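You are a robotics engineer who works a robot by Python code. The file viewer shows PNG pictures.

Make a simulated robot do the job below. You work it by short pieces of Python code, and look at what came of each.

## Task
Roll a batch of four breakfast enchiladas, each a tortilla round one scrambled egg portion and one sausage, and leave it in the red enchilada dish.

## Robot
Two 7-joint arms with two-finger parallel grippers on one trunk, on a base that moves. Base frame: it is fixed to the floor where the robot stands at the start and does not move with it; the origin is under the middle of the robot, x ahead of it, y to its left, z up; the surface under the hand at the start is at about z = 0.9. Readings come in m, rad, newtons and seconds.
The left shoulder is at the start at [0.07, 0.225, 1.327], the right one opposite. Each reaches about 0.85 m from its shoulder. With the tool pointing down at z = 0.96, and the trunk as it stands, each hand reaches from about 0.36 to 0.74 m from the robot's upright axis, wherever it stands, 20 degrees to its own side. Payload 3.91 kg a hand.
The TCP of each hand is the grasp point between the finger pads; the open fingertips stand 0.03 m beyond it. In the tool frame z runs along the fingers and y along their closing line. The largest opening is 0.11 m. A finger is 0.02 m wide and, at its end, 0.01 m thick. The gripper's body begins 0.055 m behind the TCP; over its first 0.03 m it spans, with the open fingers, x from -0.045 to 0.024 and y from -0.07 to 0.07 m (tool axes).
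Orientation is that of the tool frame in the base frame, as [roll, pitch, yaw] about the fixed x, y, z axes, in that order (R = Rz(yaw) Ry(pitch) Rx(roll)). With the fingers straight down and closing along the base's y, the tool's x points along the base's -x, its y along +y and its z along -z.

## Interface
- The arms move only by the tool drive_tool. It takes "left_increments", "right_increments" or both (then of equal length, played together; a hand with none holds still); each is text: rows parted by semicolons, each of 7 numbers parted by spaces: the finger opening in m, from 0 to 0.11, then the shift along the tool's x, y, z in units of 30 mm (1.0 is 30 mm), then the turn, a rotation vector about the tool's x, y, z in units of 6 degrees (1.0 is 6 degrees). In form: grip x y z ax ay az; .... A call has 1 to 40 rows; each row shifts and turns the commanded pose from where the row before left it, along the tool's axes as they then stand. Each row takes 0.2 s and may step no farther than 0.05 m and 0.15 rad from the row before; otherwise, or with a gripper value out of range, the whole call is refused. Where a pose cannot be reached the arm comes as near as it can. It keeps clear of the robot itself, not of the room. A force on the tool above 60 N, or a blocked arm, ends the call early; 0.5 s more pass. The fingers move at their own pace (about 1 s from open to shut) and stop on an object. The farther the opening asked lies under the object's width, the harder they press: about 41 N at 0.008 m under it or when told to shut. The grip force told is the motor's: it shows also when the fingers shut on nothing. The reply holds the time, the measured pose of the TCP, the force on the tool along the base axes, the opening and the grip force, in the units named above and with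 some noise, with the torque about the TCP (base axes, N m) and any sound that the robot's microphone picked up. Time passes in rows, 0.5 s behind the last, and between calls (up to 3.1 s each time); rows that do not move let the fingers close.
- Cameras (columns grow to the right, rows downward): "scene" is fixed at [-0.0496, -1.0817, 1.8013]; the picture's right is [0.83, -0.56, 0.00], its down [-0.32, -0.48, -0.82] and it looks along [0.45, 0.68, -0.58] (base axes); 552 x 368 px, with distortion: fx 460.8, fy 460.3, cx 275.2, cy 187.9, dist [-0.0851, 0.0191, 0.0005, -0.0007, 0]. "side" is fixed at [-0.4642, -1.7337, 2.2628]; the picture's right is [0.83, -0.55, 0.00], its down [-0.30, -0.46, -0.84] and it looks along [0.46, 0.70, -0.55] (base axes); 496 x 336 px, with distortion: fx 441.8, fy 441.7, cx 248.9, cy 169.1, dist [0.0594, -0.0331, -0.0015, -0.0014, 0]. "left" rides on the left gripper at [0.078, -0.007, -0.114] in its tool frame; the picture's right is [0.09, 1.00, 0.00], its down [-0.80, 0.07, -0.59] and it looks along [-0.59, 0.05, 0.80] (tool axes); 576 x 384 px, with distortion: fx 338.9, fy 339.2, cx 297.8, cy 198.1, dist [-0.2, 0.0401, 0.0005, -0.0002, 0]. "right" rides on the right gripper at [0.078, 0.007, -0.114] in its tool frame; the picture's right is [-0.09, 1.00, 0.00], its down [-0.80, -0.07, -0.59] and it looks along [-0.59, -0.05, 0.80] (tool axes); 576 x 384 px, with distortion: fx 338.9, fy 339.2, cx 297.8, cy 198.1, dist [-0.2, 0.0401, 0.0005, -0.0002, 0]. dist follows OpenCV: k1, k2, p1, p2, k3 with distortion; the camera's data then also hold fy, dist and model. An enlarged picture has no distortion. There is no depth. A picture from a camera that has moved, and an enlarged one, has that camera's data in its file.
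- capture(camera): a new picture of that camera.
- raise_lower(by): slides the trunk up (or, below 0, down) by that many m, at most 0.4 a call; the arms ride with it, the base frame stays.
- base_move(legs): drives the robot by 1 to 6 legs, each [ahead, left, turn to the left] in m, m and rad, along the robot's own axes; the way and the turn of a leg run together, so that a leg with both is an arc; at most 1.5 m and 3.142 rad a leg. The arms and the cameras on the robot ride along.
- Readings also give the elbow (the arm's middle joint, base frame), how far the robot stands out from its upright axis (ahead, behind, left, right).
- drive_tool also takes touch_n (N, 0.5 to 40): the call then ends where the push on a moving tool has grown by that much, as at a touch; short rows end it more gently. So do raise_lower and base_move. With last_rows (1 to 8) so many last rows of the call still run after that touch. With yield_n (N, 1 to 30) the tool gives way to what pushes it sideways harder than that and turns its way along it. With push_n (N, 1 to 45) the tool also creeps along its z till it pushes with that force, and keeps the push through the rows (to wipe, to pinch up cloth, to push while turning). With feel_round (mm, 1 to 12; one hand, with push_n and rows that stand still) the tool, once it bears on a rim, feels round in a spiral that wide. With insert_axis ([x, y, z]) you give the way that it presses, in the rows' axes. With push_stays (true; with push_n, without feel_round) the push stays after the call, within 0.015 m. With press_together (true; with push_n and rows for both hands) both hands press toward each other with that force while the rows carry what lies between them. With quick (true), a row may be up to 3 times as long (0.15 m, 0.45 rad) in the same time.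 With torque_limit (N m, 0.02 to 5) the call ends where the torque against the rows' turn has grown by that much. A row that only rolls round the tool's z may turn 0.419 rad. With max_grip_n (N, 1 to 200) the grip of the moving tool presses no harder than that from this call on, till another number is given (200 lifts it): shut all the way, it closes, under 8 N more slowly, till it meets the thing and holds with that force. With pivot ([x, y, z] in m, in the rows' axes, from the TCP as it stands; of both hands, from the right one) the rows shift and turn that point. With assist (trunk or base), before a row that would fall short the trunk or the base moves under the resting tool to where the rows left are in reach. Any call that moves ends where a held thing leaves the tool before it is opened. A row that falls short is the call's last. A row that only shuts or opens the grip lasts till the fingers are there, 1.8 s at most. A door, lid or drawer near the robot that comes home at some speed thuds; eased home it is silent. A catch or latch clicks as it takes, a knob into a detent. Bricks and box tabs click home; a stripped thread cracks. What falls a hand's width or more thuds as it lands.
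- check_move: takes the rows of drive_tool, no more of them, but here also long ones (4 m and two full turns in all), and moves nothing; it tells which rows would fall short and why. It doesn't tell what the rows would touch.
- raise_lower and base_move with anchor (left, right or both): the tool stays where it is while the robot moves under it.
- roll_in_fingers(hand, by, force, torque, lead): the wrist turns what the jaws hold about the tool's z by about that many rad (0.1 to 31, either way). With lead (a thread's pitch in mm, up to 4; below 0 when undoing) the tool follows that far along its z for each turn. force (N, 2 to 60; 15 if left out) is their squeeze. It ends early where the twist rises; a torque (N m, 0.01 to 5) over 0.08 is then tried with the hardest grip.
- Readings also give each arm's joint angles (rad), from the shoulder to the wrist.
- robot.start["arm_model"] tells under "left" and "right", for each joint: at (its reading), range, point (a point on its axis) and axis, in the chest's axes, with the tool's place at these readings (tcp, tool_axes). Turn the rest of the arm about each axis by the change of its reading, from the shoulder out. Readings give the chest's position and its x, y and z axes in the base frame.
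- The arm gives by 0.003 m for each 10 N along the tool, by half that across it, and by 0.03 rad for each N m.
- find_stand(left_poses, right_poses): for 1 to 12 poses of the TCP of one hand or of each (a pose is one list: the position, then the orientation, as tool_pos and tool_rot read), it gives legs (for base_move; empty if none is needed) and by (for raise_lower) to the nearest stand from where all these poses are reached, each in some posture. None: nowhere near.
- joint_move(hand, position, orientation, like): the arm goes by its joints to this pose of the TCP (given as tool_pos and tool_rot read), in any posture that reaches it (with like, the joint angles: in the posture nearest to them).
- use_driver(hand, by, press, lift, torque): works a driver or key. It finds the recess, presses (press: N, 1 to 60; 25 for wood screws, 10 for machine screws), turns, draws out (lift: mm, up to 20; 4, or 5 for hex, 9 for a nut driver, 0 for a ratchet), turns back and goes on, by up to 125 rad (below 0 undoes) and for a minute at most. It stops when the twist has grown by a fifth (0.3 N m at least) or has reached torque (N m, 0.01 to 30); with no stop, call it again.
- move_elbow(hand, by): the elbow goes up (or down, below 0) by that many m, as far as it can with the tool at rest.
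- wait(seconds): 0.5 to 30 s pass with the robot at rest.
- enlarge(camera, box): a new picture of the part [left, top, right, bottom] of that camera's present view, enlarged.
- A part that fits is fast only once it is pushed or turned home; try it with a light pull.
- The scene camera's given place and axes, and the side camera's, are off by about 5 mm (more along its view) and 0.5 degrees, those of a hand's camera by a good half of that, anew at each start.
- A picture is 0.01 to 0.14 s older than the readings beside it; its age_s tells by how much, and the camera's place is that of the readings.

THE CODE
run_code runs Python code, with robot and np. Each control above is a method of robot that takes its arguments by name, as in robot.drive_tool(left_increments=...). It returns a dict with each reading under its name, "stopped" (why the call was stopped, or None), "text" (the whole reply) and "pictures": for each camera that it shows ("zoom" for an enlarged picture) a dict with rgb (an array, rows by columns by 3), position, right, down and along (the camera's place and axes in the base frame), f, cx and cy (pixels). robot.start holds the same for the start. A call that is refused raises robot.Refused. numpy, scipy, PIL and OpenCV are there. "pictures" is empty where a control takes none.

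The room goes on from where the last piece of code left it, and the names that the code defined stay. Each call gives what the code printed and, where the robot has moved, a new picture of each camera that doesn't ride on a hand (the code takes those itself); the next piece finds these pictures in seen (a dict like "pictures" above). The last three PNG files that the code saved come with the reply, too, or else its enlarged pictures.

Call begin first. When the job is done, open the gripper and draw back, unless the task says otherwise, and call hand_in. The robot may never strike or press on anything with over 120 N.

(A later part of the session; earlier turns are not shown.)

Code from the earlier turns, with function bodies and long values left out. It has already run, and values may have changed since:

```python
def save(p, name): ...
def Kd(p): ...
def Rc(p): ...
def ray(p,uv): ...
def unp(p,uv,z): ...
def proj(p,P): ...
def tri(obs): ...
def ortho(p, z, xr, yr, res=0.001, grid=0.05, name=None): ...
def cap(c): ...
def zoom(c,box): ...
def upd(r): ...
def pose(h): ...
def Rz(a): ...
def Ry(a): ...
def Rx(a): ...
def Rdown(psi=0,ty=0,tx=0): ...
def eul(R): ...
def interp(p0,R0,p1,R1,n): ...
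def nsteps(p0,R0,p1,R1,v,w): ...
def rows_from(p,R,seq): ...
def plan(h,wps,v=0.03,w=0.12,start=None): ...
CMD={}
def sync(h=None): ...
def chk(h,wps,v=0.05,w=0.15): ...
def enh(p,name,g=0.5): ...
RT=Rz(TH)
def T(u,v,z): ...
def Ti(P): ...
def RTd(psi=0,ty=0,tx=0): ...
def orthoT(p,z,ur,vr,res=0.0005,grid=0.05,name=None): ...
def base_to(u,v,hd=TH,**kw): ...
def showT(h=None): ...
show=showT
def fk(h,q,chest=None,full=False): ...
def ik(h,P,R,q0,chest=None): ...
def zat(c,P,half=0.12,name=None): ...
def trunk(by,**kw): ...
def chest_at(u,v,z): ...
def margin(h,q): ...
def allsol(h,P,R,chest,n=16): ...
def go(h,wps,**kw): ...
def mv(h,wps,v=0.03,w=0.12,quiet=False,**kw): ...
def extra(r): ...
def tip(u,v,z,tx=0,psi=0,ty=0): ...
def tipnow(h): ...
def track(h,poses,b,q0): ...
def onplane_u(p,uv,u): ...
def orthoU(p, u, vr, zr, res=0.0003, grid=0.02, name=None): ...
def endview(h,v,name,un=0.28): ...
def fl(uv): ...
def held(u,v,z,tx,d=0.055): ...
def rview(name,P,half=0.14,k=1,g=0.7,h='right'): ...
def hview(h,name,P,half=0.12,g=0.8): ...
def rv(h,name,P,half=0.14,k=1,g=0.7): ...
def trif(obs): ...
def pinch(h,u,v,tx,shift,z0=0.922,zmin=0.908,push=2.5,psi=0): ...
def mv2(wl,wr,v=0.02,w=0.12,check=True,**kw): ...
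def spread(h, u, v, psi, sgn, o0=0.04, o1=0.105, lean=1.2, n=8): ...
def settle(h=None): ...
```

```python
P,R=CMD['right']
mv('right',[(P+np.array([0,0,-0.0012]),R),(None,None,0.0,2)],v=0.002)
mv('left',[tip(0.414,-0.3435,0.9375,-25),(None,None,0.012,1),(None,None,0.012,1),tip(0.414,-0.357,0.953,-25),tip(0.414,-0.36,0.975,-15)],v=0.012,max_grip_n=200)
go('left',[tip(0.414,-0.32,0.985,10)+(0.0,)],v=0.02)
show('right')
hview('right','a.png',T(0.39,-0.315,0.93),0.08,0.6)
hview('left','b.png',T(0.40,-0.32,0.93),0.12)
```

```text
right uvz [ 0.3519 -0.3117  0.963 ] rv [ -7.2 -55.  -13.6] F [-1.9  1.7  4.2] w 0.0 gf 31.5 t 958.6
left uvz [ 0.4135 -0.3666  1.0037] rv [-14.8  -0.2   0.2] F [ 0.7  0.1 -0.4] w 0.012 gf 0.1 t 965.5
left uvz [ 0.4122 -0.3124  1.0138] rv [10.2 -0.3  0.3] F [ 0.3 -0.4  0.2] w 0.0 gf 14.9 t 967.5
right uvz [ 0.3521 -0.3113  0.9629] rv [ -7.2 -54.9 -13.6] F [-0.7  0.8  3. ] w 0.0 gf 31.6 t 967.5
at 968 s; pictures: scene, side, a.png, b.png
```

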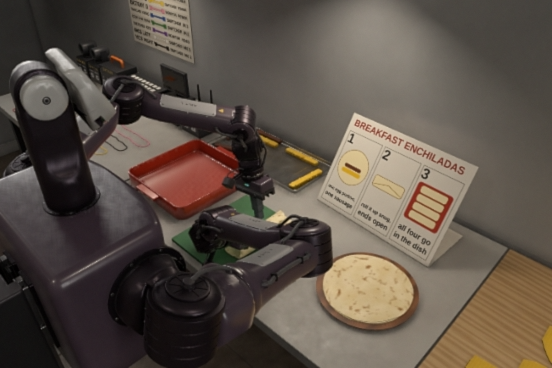

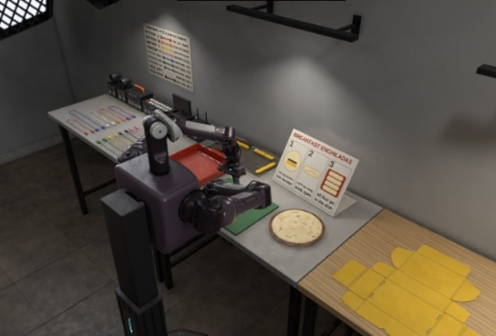

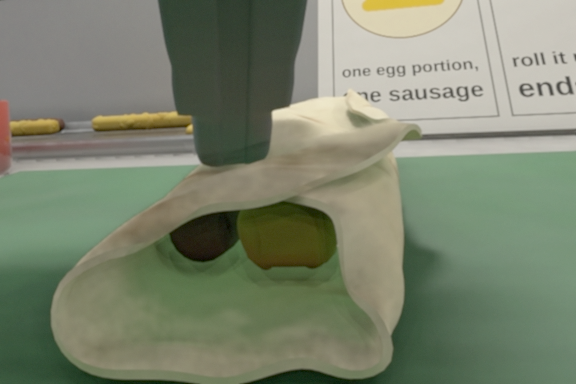

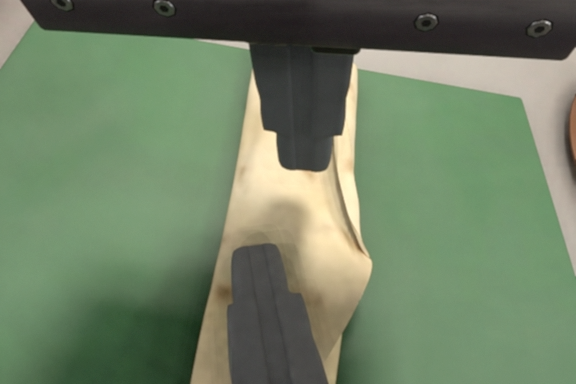

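```python
p=cap('left')
orthoT(p,0.926,(0.31,0.54),(-0.39,-0.25),0.0003,0.01,'a.png')
z=zat('right',T(0.36,-0.315,0.925),0.05,'b.png')
```

```text
at 968 s; pictures: a.png, b.png
```

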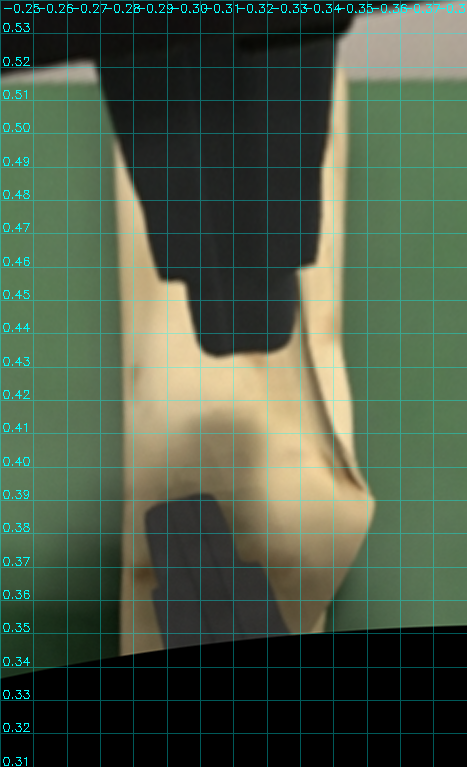

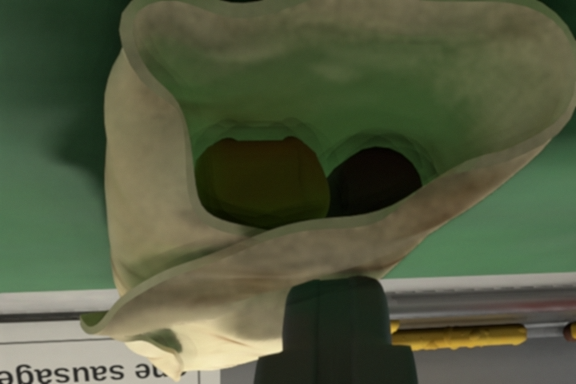

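```python
print('saus',onplane_u(z,(375,193),0.355),onplane_u(z,(422,190),0.355),'egg',onplane_u(z,(262,183),0.347),onplane_u(z,(195,180),0.35),onplane_u(z,(329,185),0.35))
print('finger',onplane_u(z,(335,280),0.371))
```

```text
saus [ 0.355  -0.3001  0.9235] [ 0.355  -0.2907  0.9231] egg [ 0.347  -0.3226  0.9237] [ 0.35   -0.3339  0.9222] [ 0.35   -0.3101  0.9233]
finger [ 0.371  -0.3055  0.937 ]
at 968 s; pictures: none, as the robot has not moved
```

```python
go('left',[tip(0.418,-0.308,0.955,14)],v=0.02,quiet=True)
settle('left')
mv('left',[tip(0.418,-0.308,0.946,14)],v=0.008,quiet=True)
mv('left',[tip(0.418,-0.308,0.930,14)],v=0.002,touch_n=2)
mv('left',[(None,None,0.0,3)],push_n=3)
print(tipnow('left'))
mv('right',[tip(0.372,-0.305,0.956,0,15,-55),tip(0.32,-0.315,0.98,0,15,-55)],v=0.015,quiet=True)
hview('right','a.png',T(0.38,-0.31,0.93),0.08,0.6)
P,R=CMD['left']
mv('left',[(P+RT@np.array([0,0.03,-0.0035]),R)],v=0.0015,push_n=3)
print(tipnow('left'))
hview('right','b.png',T(0.38,-0.31,0.93),0.08,0.6)
hview('left','c.png',T(0.40,-0.30,0.93),0.12)
```

```text
offset left [-0.0009  0.0017  0.0003]
  >> stopped in row 5 (left hand): the force on the tool changed by as much as was asked; the commanded pose now lies on the row's line, as far along as the tool got
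left uvz [ 0.4184 -0.3007  0.9693] rv [14.4 -0.   0.3] F [-0.  -1.5  1.2] w 0.0 gf 15.3 t 971.9
left uvz [ 0.4187 -0.3009  0.9688] rv [14.4 -0.   0.3] F [-1.3 -0.1  5. ] w 0.0 gf 14.6 t 973.0
[ 0.4187 -0.3084  0.9397]
left uvz [ 0.4198 -0.2716  0.9655] rv [14.4 -0.   0.3] F [-0.7  0.5  0.8] w 0.0 gf 15.0 t 979.0
[ 0.4198 -0.2791  0.9364]
at 979 s; pictures: scene, side, a.png, b.png, c.png
```

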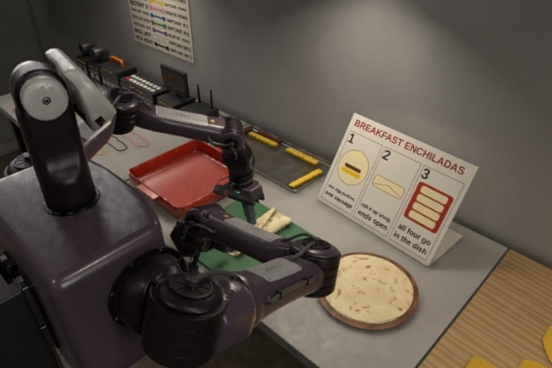

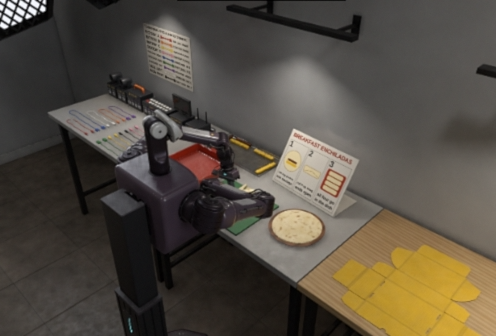

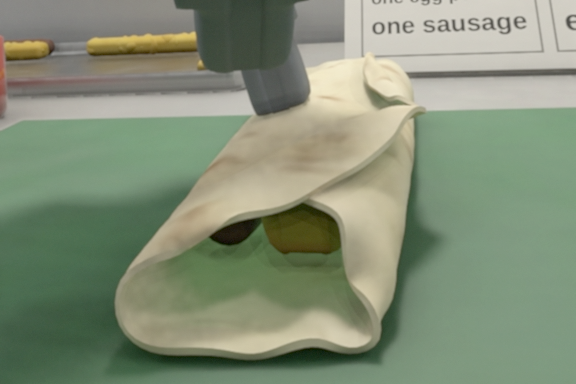

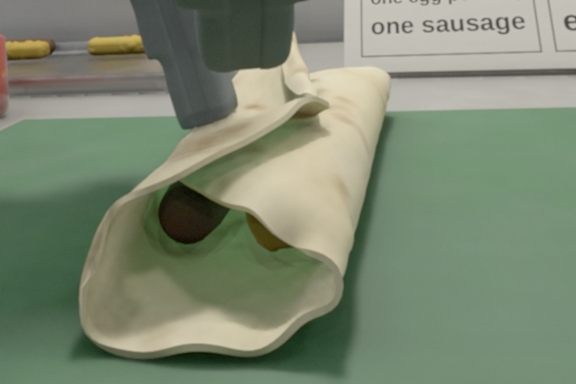

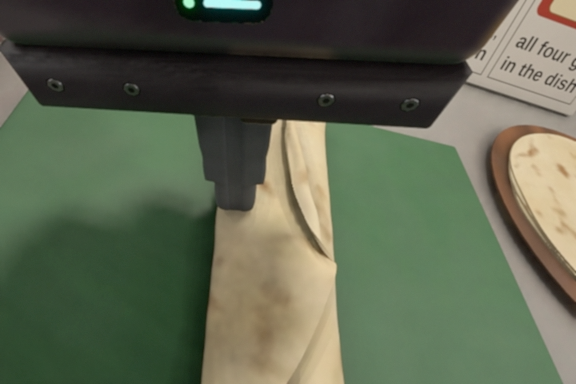

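```python
def ev(name,v,half=0.06,u=0.37,g=0.5):
    global ZE
    ZE=hview('right',name,T(u,v,0.927),half,g); return ZE
def evp(uv,u): return onplane_u(ZE,fl(uv),u)
ev('a.png',-0.30)
print(evp((187,213),0.355))
show()
```

```text
[ 0.355  -0.2801  0.9239]
left uvz [ 0.4198 -0.2716  0.9655] rv [14.4 -0.   0.3] F [-0.7  0.5  0.8] w 0.0 gf 15.0 t 979.0
right uvz [ 0.2968 -0.3215  0.9962] rv [ -7.2 -54.7 -13.8] F [ 0.  -0.3 -0.1] w 0.0 gf 31.8 t 979.0
at 979 s; pictures: a.png
```

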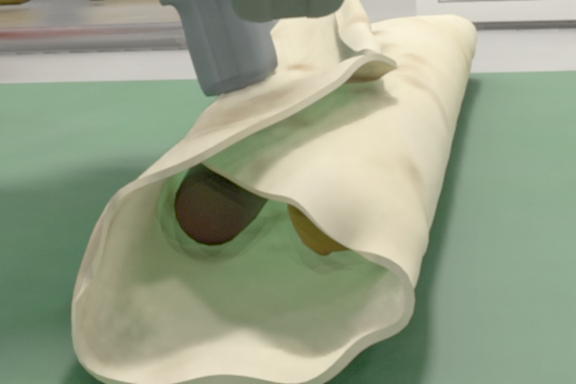

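```python
print(evp((210,208),0.355),evp((290,212),0.35),evp((328,253),0.35))
HR=dict(tx=0,psi=15,ty=-55)
def hold(v,u=0.376,z0=0.955,zmin=0.934):
    go('right',[tip(u-0.012,v-0.003,z0+0.014,**HR),tip(u,v,z0,**HR)],v=0.02,quiet=True)
    settle('right')
    mv('right',[tip(u,v,z0-0.002,**HR)],v=0.008,quiet=True)
    mv('right',[tip(u,v,zmin,**HR)],v=0.002,touch_n=2.5,quiet=True)
    P,R=CMD['right']
    mv('right',[(P+np.array([0,0,-0.001]),R),(None,None,0.0,2)],v=0.002); print('hold tip',tipnow('right'))
def unhold():
    t=tipnow('right')
    mv('right',[tip(t[0]-0.003,t[1],t[2]+0.012,**HR),tip(0.32,t[1]-0.012,0.985,**HR)],v=0.015,quiet=True)
def lpress(v,u=0.418,lean=14,z0=0.952):
    t=tipnow('left')
    mv('left',[tip(t[0],t[1],max(t[2],z0+0.006),lean),tip(u,v,z0+0.006,lean)],v=0.012,quiet=True)
    settle('left')
    mv('left',[tip(u,v,z0-0.004,lean)],v=0.008,quiet=True)
    mv('left',[tip(u,v,0.928,lean)],v=0.002,touch_n=2,quiet=True)
    mv('left',[(None,None,0.0,3)],push_n=3); print('press tip',tipnow('left'))
def stroke(d=0.03,dz=-0.0035):
    P,R=CMD['left']
    mv('left',[(P+RT@np.array([0,d,dz]),R),(None,None,0.0,2)],v=0.0015,push_n=3); print('stroke tip',tipnow('left'))
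hold(-0.286)
lpress(-0.293)
unhold()
ev('a.png',-0.30)
stroke()
ev('b.png',-0.29)
hview('left','c.png',T(0.40,-0.29,0.93),0.12)
```

```text
[ 0.355  -0.2855  0.9251] [ 0.35   -0.305   0.9263] [ 0.35   -0.3126  0.9177]
offset right [-0.0009 -0.0016 -0.    ]
  >> stopped in row 7 (right hand): the force on the tool changed by as much as was asked; the commanded pose now lies on the row's line, as far along as the tool got
right uvz [ 0.3519 -0.2918  0.9622] rv [ -7.2 -54.8 -13.8] F [0.9 0.2 2.3] w 0.0 gf 32.0 t 984.2
hold tip [ 0.3757 -0.2855  0.9451]
offset left [ 0.0003 -0.0011 -0.0007]
  >> stopped in row 7 (left hand): the force on the tool changed by as much as was asked; the commanded pose now lies on the row's line, as far along as the tool got
left uvz [ 0.4173 -0.2853  0.9679] rv [14.2 -0.3  0.2] F [-1.5  0.8  3.3] w 0.0 gf 14.8 t 989.4
press tip [ 0.4174 -0.2926  0.9388]
left uvz [ 0.4185 -0.257   0.9632] rv [14.3 -0.1  0.3] F [0.2 0.1 1.7] w 0.0 gf 14.0 t 995.8
stroke tip [ 0.4186 -0.2644  0.9341]
at 996 s; pictures: scene, side, a.png, b.png, c.png
```

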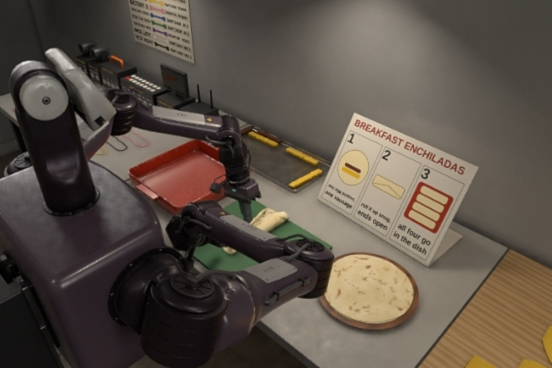

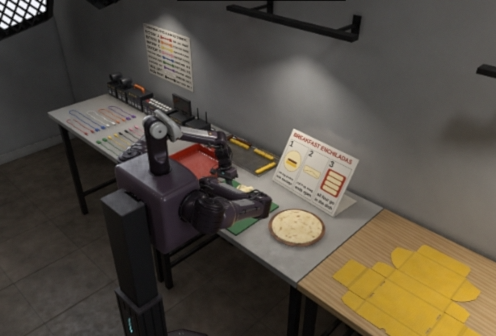

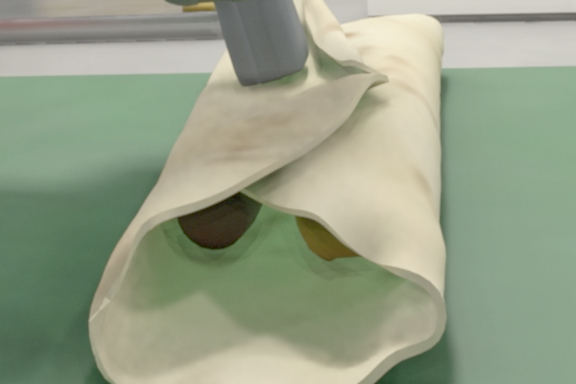

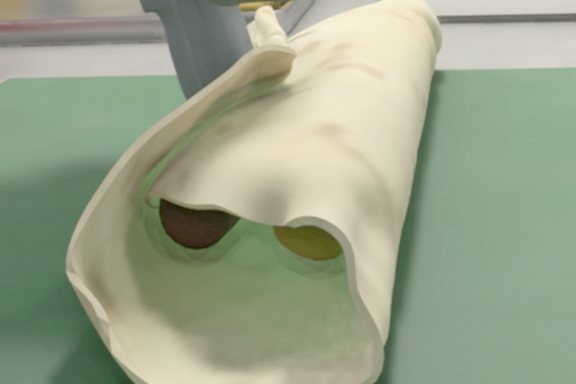

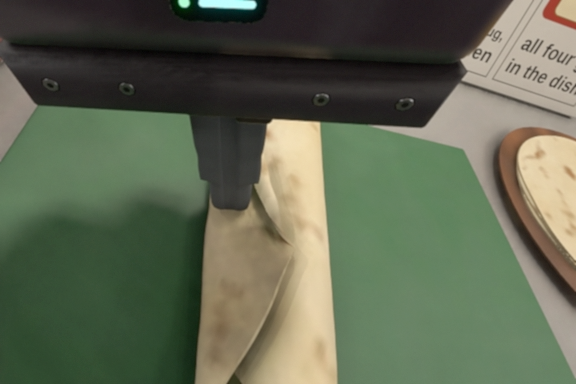

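```python
def lookin(v,name='a.png',half=0.05,u=0.29,z=0.935,psi=4,ty=-58):
    go('right',[tip(u,v-0.004,z+0.04,0,psi,ty)+(0.09,),tip(u,v-0.004,z,0,psi,ty)],v=0.02,quiet=True,max_grip_n=200)
    zz=ev(name,v,half,g=0.45); print('cam',np.round(Ti(zz['position']),3)); return zz
lookin(-0.29)
p=cap('left')
orthoT(p,0.926,(0.31,0.54),(-0.37,-0.23),0.0003,0.01,'b.png')
```

```text
cam [ 0.129 -0.297  0.944]
at 997 s; pictures: scene, side, a.png, b.png
```

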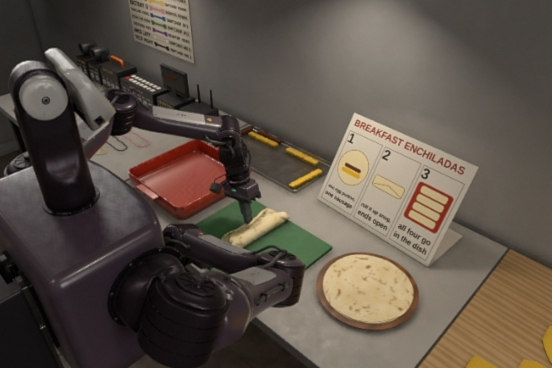

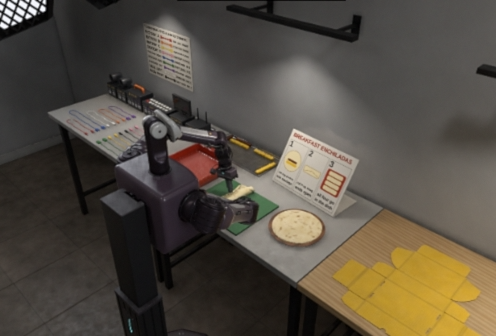

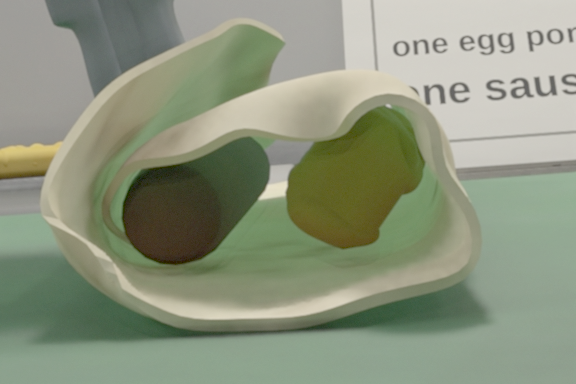

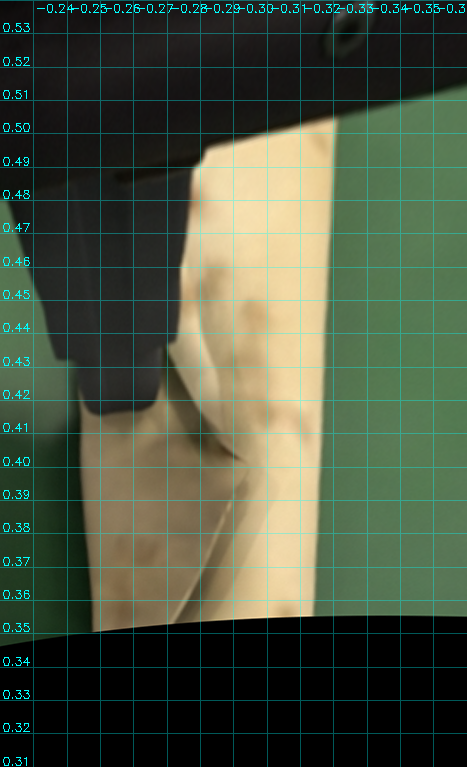

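```python
print(evp((172,213),0.355),evp((345,195),0.347))
def rready(v):
    go('right',[tip(0.29,v-0.008,0.975,0,8,-57),tip(0.31,v-0.015,0.985,**HR)+(0.0,)],v=0.02,quiet=True,max_grip_n=200)
rready(-0.28)
hold(-0.272)
lpress(-0.279)
unhold()
stroke()
lookin(-0.275,'a.png')
hview('left','c.png',T(0.40,-0.27,0.93),0.12)
```

```text
[ 0.355  -0.2711  0.9248] [ 0.347  -0.3003  0.9262]
offset right [ 0.0016 -0.0002  0.0009]
  >> stopped in row 7 (right hand): the force on the tool changed by as much as was asked; the commanded pose now lies on the row's line, as far along as the tool got
right uvz [ 0.3522 -0.277   0.961 ] rv [ -7.1 -55.2 -13.8] F [-0.6 -0.4  2.8] w 0.0001 gf 29.4 t 1004.7
hold tip [ 0.3761 -0.2707  0.944 ]
offset left [ 0.0004 -0.0014  0.0002]
  >> stopped in row 7 (left hand): the force on the tool changed by as much as was asked; the commanded pose now lies on the row's line, as far along as the tool got
left uvz [ 0.4187 -0.2729  0.9684] rv [14.3 -0.3  0.2] F [ 0.2 -1.2  2.5] w 0.0 gf 14.6 t 1010.2
press tip [ 0.4188 -0.2803  0.9393]
left uvz [ 0.418  -0.242   0.9658] rv [14.4 -0.1  0.2] F [-0.3 -0.3  4. ] w 0.0 gf 14.4 t 1016.6
stroke tip [ 0.4181 -0.2494  0.9367]
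cam [ 0.126 -0.282  0.945]
at 1018 s; pictures: scene, side, a.png, c.png
```

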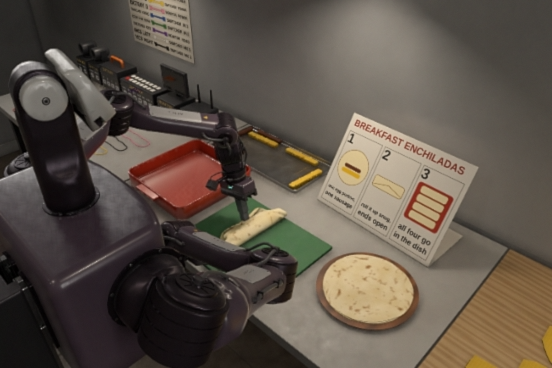

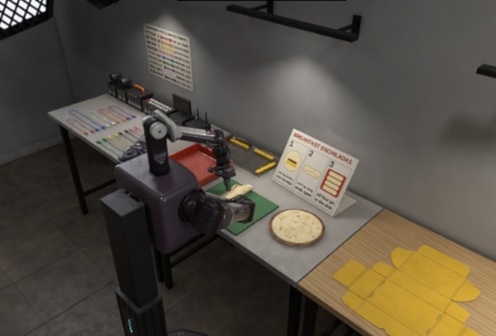

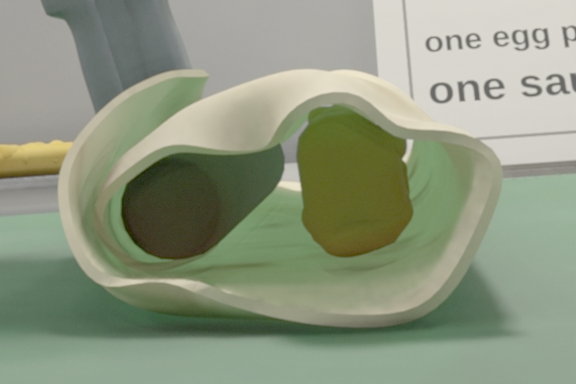

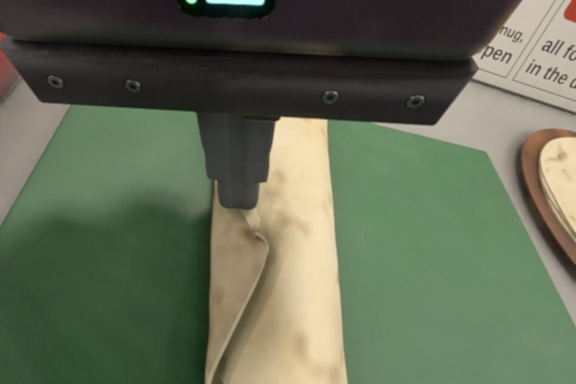

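```python
print(evp((171,207),0.355),evp((355,180),0.347))
rready(-0.265)
hold(-0.259)
mv('left',[tip(0.418,-0.252,0.96,14),tip(0.418,-0.225,0.99,25)],v=0.012)
hview('left','a.png',T(0.41,-0.26,0.925),0.12)
ev('b.png',-0.26,0.08)
```

```text
[ 0.355  -0.2562  0.926 ] [ 0.347  -0.287   0.9287]
offset right [-0.0001  0.0012  0.0014]
  >> stopped in row 6 (right hand): the force on the tool changed by as much as was asked; the commanded pose now lies on the row's line, as far along as the tool got
right uvz [ 0.3522 -0.2664  0.9622] rv [ -6.9 -55.4 -14. ] F [-0.4  1.   2.4] w 0.0001 gf 31.3 t 1024.6
hold tip [ 0.3762 -0.2601  0.9453]
left uvz [ 0.4202 -0.2133  1.0168] rv [25.3 -0.5  0.3] F [-0.4  0.7  0.1] w 0.0 gf 14.7 t 1026.3
at 1026 s; pictures: scene, side, a.png, b.png
```

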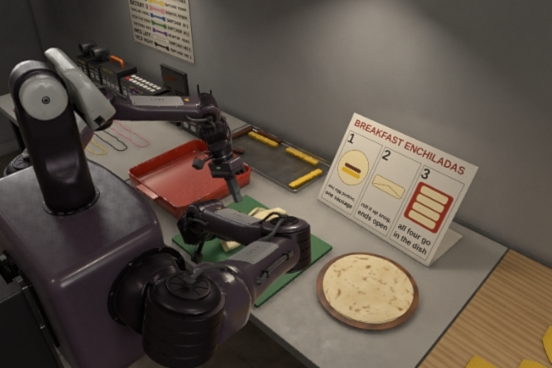

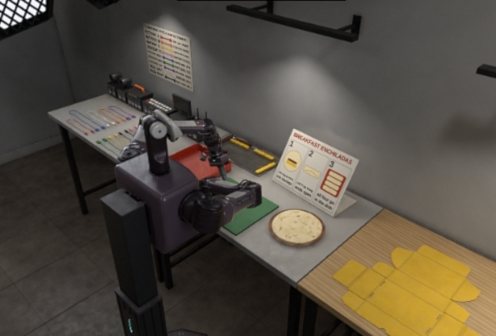

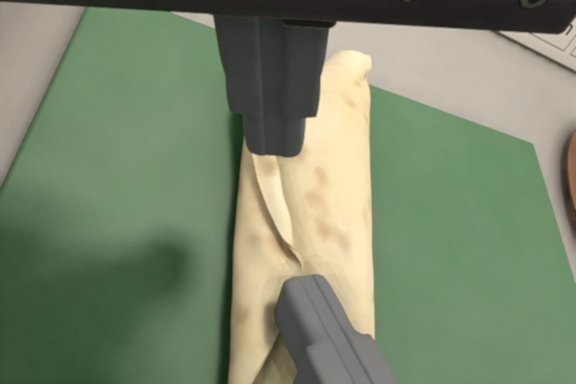

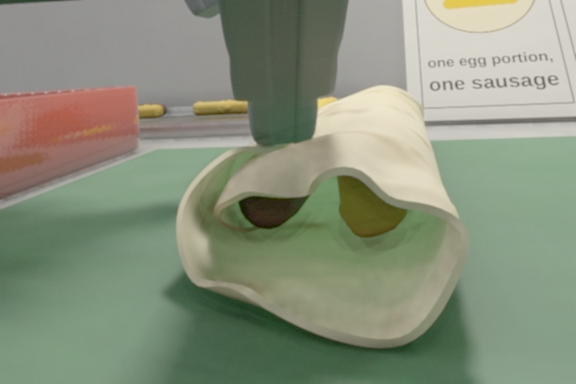

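```python
lpress(-0.266,u=0.43,lean=18)
unhold()
ev('a.png',-0.25,0.08)
hview('left','b.png',T(0.41,-0.25,0.925),0.12)
```

```text
offset left [ 0.0012 -0.0019  0.0002]
  >> stopped in row 7 (left hand): the force on the tool changed by as much as was asked; the commanded pose now lies on the row's line, as far along as the tool got
left uvz [ 0.4288 -0.2565  0.967 ] rv [18.5 -0.1  0.3] F [ 0.4 -0.4  1.8] w 0.0 gf 13.6 t 1032.2
press tip [ 0.4289 -0.266   0.9385]
at 1034 s; pictures: scene, side, a.png, b.png
```

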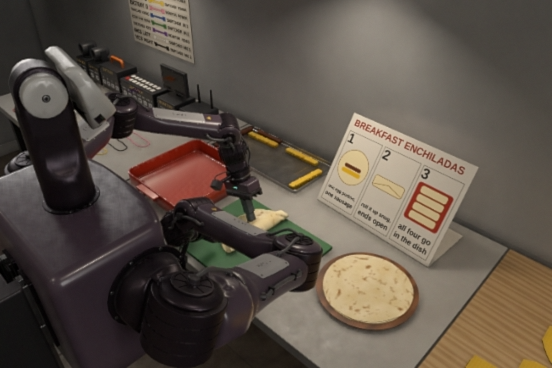

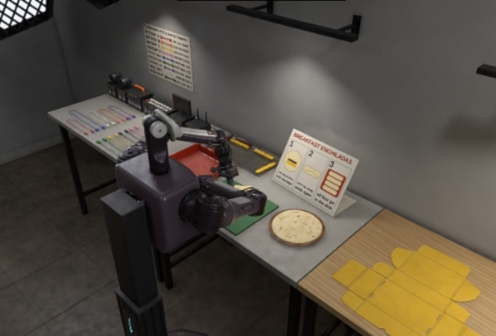

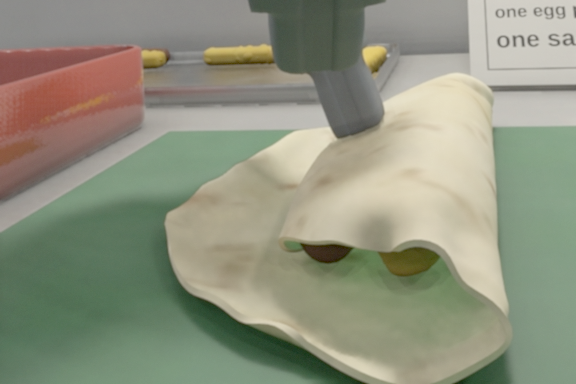

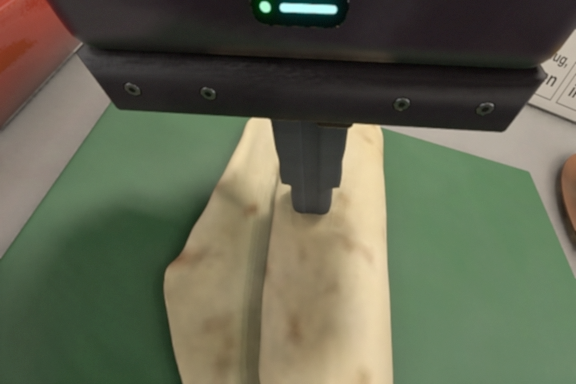

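```python
stroke(0.024,-0.003)
lookin(-0.262,'a.png',0.06)
hview('left','b.png',T(0.41,-0.25,0.925),0.12)
```

```text
left uvz [ 0.4293 -0.2344  0.9562] rv [18.4 -0.1  0.3] F [-0.6 -0.6 -0.4] w 0.0 gf 14.9 t 1037.9
stroke tip [ 0.4293 -0.2438  0.9277]
cam [ 0.128 -0.271  0.941]
at 1039 s; pictures: scene, side, a.png, b.png
```

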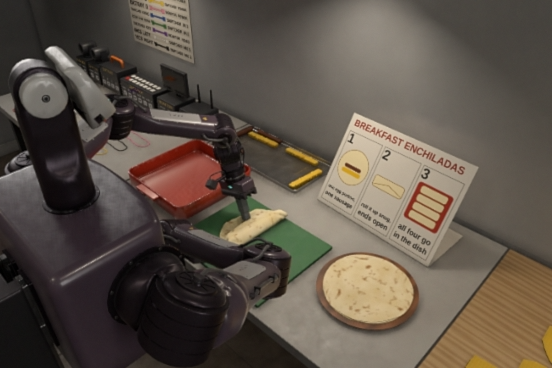

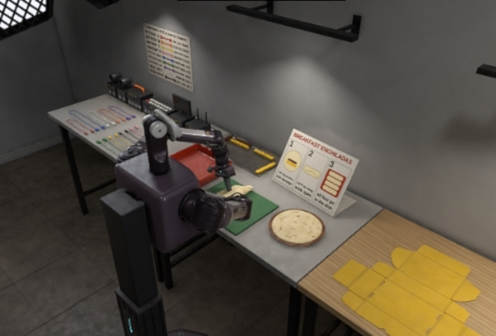

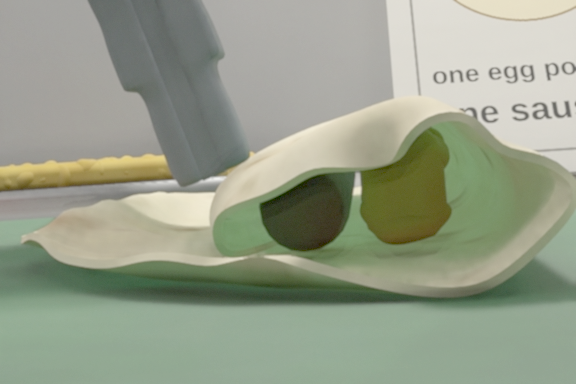

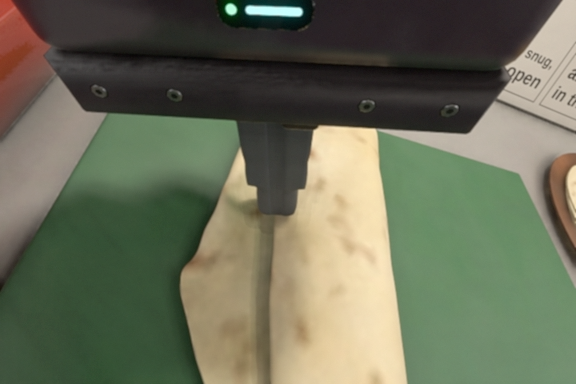

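```python
mv('left',[tip(0.427,-0.237,0.923,8),tip(0.422,-0.235,0.9175,0)],v=0.006,quiet=True)
settle('left')
mv('left',[tip(0.42,-0.237,0.917,0)],v=0.004,quiet=True)
ev('a.png',-0.27,0.065,g=0.45)
mv('left',[tip(0.42,-0.252,0.917,0)],v=0.003)
ev('b.png',-0.27,0.065,g=0.45)
hview('left','c.png',T(0.41,-0.27,0.925),0.12)
```

```text
offset left [0.0007 0.0005 0.0006]
left uvz [ 0.4195 -0.2508  0.9466] rv [ 0.3 -0.1  0.2] F [-0.2  1.6  1.2] w 0.0 gf 14.5 t 1042.9
at 1043 s; pictures: scene, side, a.png, b.png, c.png
```

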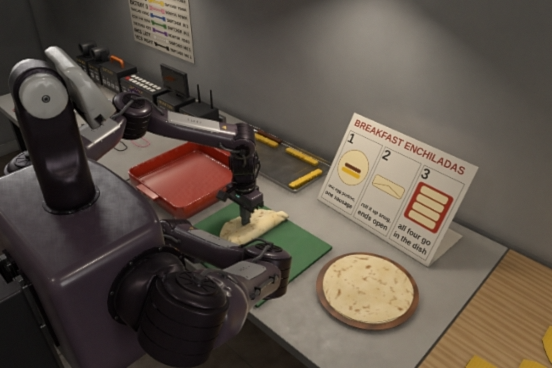

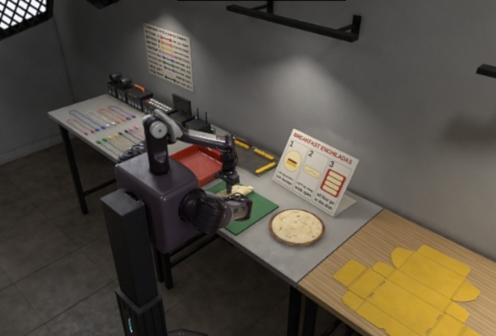

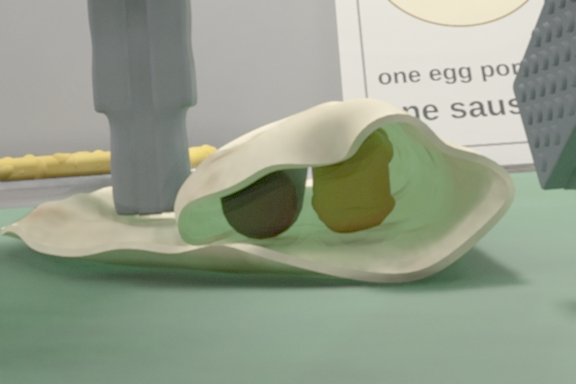

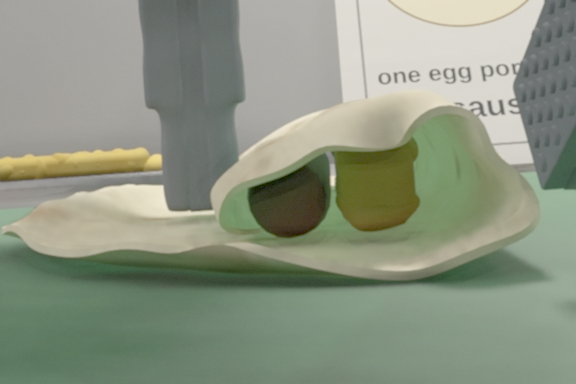

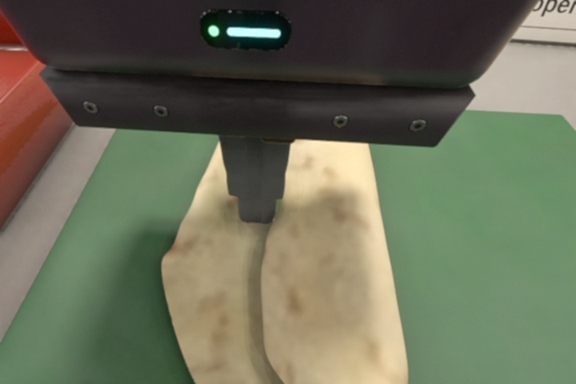

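```python
mv('left',[tip(0.42,-0.266,0.917,0)],v=0.003)
ev('a.png',-0.285,0.065,g=0.45)
mv('left',[tip(0.42,-0.278,0.917,0)],v=0.003)
lookin(-0.295,'b.png',0.065)
hview('left','c.png',T(0.41,-0.29,0.925),0.12)
```

```text
left uvz [ 0.42   -0.2656  0.9466] rv [ 0.3 -0.1  0.2] F [0.4 0.8 0. ] w 0.0 gf 14.5 t 1044.5
left uvz [ 0.4185 -0.2768  0.9456] rv [0.1 0.1 0.2] F [ 0.1 -0.  -0.3] w 0.0 gf 15.0 t 1046.5
cam [ 0.129 -0.304  0.941]
at 1048 s; pictures: scene, side, a.png, b.png, c.png
```

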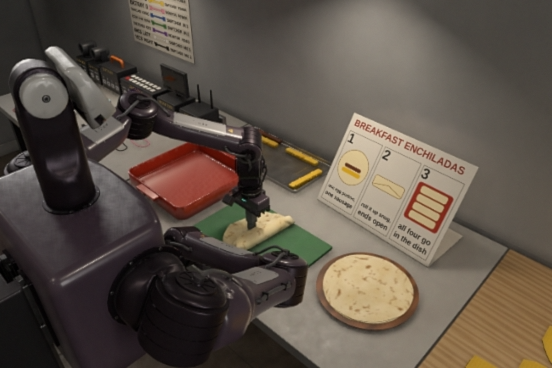

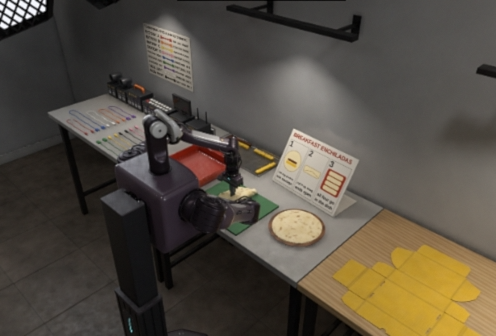

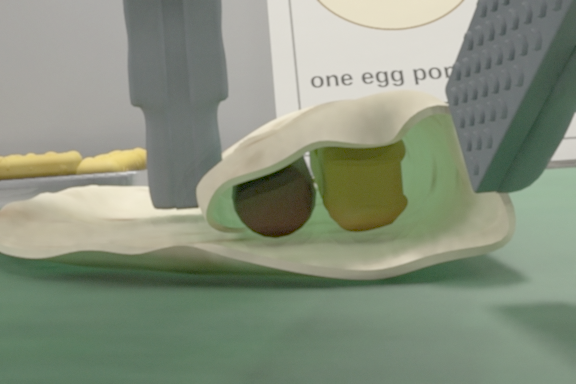

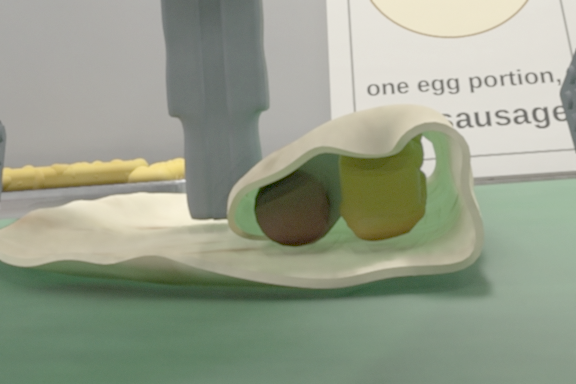

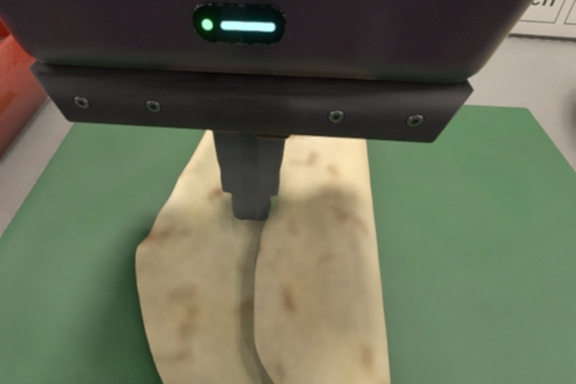

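```python
mv('left',[tip(0.42,-0.283,0.917,0)],v=0.003)
ev('a.png',-0.30,0.06,g=0.45)
mv('left',[tip(0.42,-0.275,0.919,0),tip(0.42,-0.272,0.96,0),tip(0.38,-0.29,1.02,0)+(0.07,)],v=0.008)
ev('b.png',-0.30,0.06,g=0.45)
p=cap('left')
orthoT(p,0.926,(0.28,0.54),(-0.37,-0.19),0.0004,0.02,'c.png')
```

```text
left uvz [ 0.4201 -0.2815  0.9467] rv [ 0.3 -0.1  0.2] F [ 0.4  0.7 -0.5] w 0.0 gf 14.8 t 1048.7
left uvz [ 0.3798 -0.2885  1.0507] rv [ 0.5 -0.3  0.3] F [ 0.   0.7 -0.7] w 0.0702 gf 0.1 t 1052.9
at 1053 s; pictures: scene, side, a.png, b.png, c.png
```

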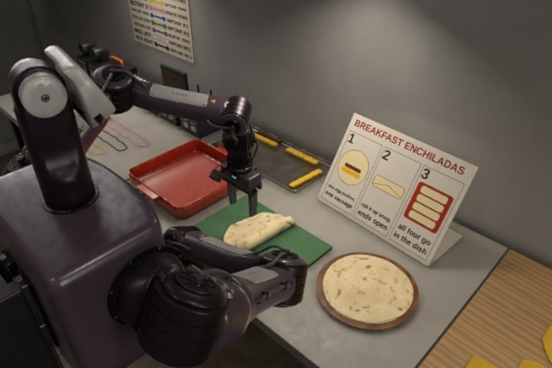

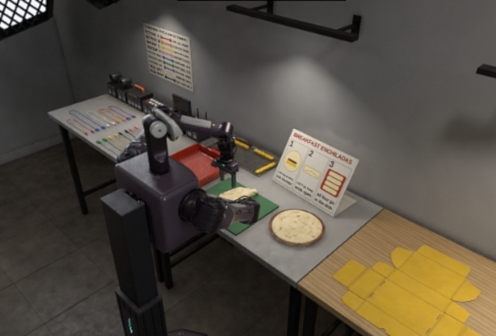

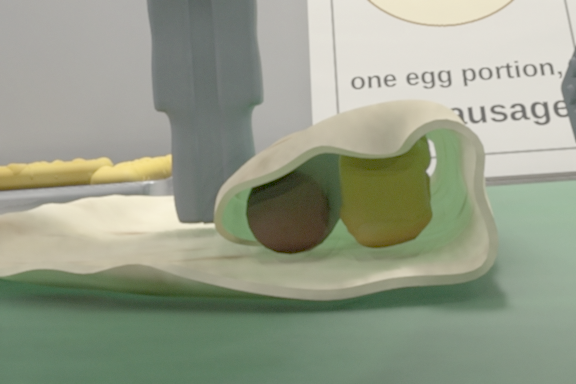

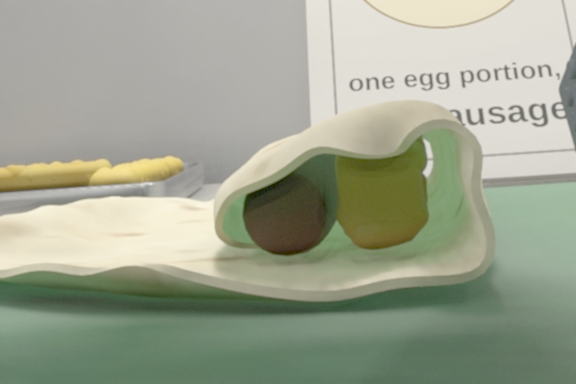

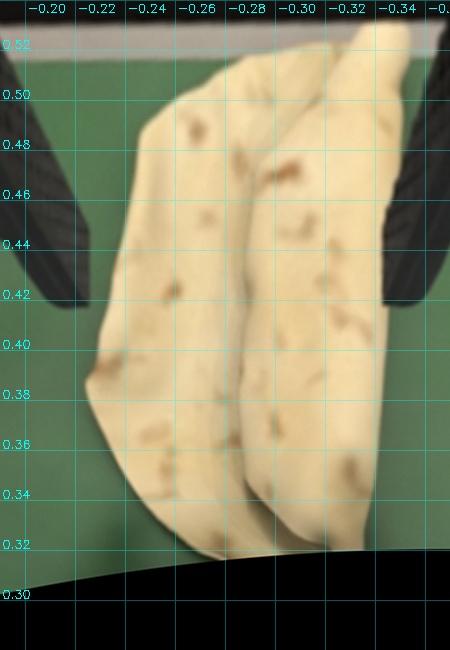

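```python
print(evp((284,212),0.355),evp((382,200),0.347))
go('left',[tip(0.42,-0.329,0.975,0)+(0.0,)],v=0.02,quiet=True,max_grip_n=200)
lpress(-0.329,u=0.42,lean=0,z0=0.957)
ev('a.png',-0.30,0.06,g=0.45)
def stroke2(d=0.03,dz=0.0,du=0.0,f=2.5,v=0.0015):
    P,R=CMD['left']
    mv('left',[(P+RT@np.array([du,d,dz]),R),(None,None,0.0,2)],v=v,push_n=f); print('stroke tip',tipnow('left'))
stroke2(0.02,0,0.001)
ev('b.png',-0.30,0.06,g=0.45)
stroke2(0.02,0,0.001)
ev('c.png',-0.30,0.06,g=0.45)
```

```text
[ 0.355  -0.2999  0.9223] [ 0.347  -0.3193  0.9239]
offset left [-0.0024  0.0015  0.0006]
  >> stopped in row 7 (left hand): the force on the tool changed by as much as was asked; the commanded pose now lies on the row's line, as far along as the tool got
left uvz [ 0.4226 -0.3293  0.9729] rv [ 0.4 -0.2  0.3] F [-0.1 -0.2  4.1] w 0.0 gf 31.6 t 1059.3
press tip [ 0.4227 -0.3295  0.9429]
left uvz [ 0.424  -0.3098  0.9757] rv [ 0.3 -0.2  0.4] F [ 0.5 -0.2  2.7] w 0.0 gf 32.5 t 1062.7
stroke tip [ 0.4241 -0.31    0.9457]
left uvz [ 0.4238 -0.2903  0.9663] rv [ 0.2 -0.2  0.3] F [-0.3 -0.1  1. ] w 0.0 gf 31.4 t 1066.4
stroke tip [ 0.4239 -0.2904  0.9363]
at 1066 s; pictures: scene, side, a.png, b.png, c.png
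```

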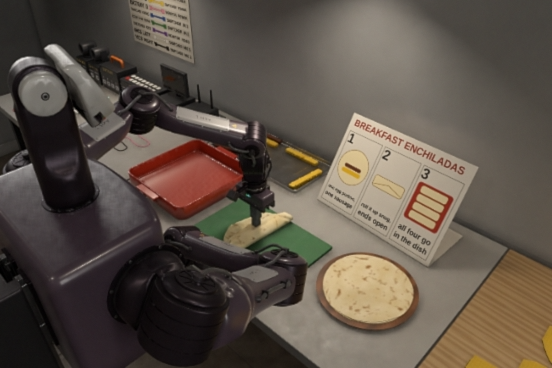

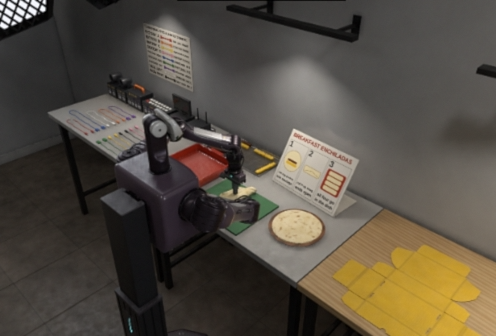

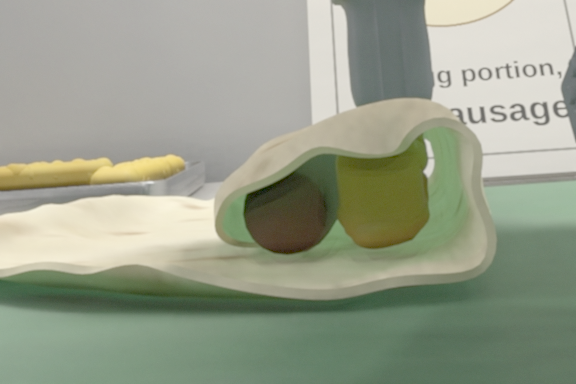

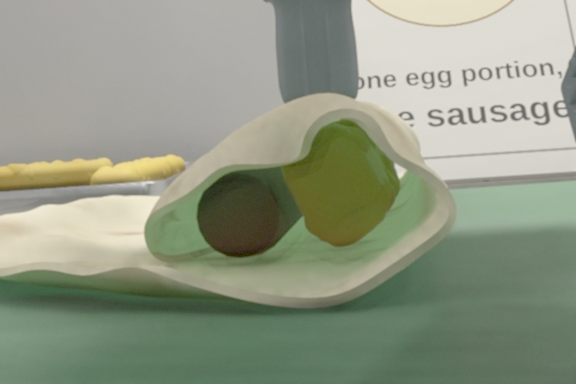

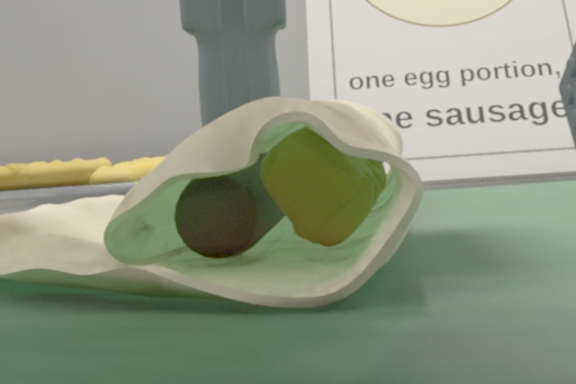

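```python
stroke2(0.016,0,0.001)
lookin(-0.285,'a.png',0.06)
print(evp((284,212),0.355))
p=cap('left')
orthoT(p,0.926,(0.28,0.54),(-0.37,-0.19),0.0004,0.02,'c.png')
```

```text
left uvz [ 0.4246 -0.2735  0.9648] rv [ 0.3 -0.2  0.3] F [ 0.6 -1.1  2.7] w 0.0 gf 31.5 t 1069.2
stroke tip [ 0.4247 -0.2736  0.9348]
cam [ 0.129 -0.294  0.943]
[ 0.355  -0.2847  0.9224]
at 1071 s; pictures: scene, side, a.png, c.png
```

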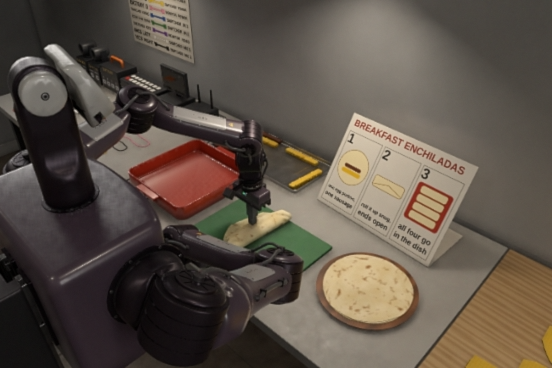

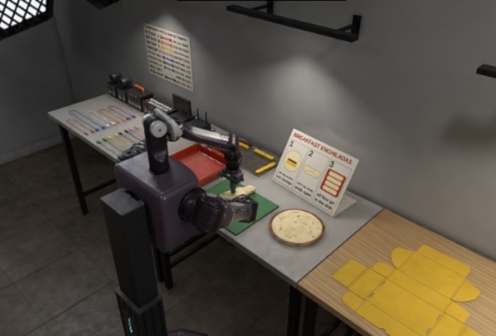

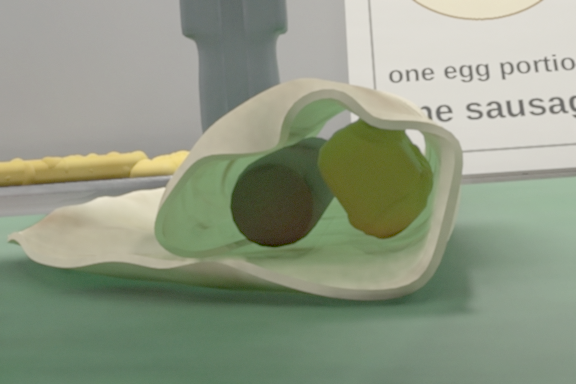

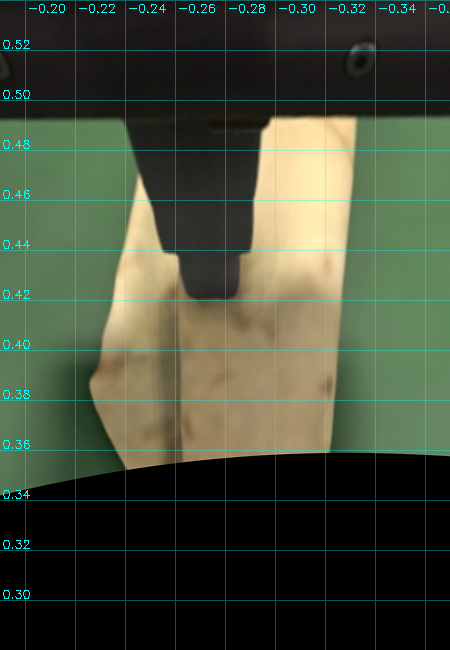

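```python
mv('left',[tip(0.423,-0.278,0.955,0)],v=0.008,quiet=True)
ev('a.png',-0.29,0.06,g=0.45)
lpress(-0.321,u=0.42,lean=-8,z0=0.955)
ev('b.png',-0.29,0.06,g=0.45)
stroke2(0.024,0,0.0)
ev('c.png',-0.29,0.06,g=0.45)
```

```text
offset left [ 0.002  -0.0009 -0.0003]
  >> stopped in row 6 (left hand): the force on the tool changed by as much as was asked; the commanded pose now lies on the row's line, as far along as the tool got
left uvz [ 0.4197 -0.3258  0.9734] rv [-7.5 -0.2  0.4] F [ 0.8 -0.7  3.1] w 0.0 gf 32.3 t 1076.7
press tip [ 0.4199 -0.3219  0.9437]
left uvz [ 0.4193 -0.3014  0.9746] rv [-7.5 -0.2  0.4] F [-0.2 -0.9  3.3] w 0.0 gf 31.1 t 1080.5
stroke tip [ 0.4194 -0.2974  0.9449]
at 1081 s; pictures: scene, side, a.png, b.png, c.png
```

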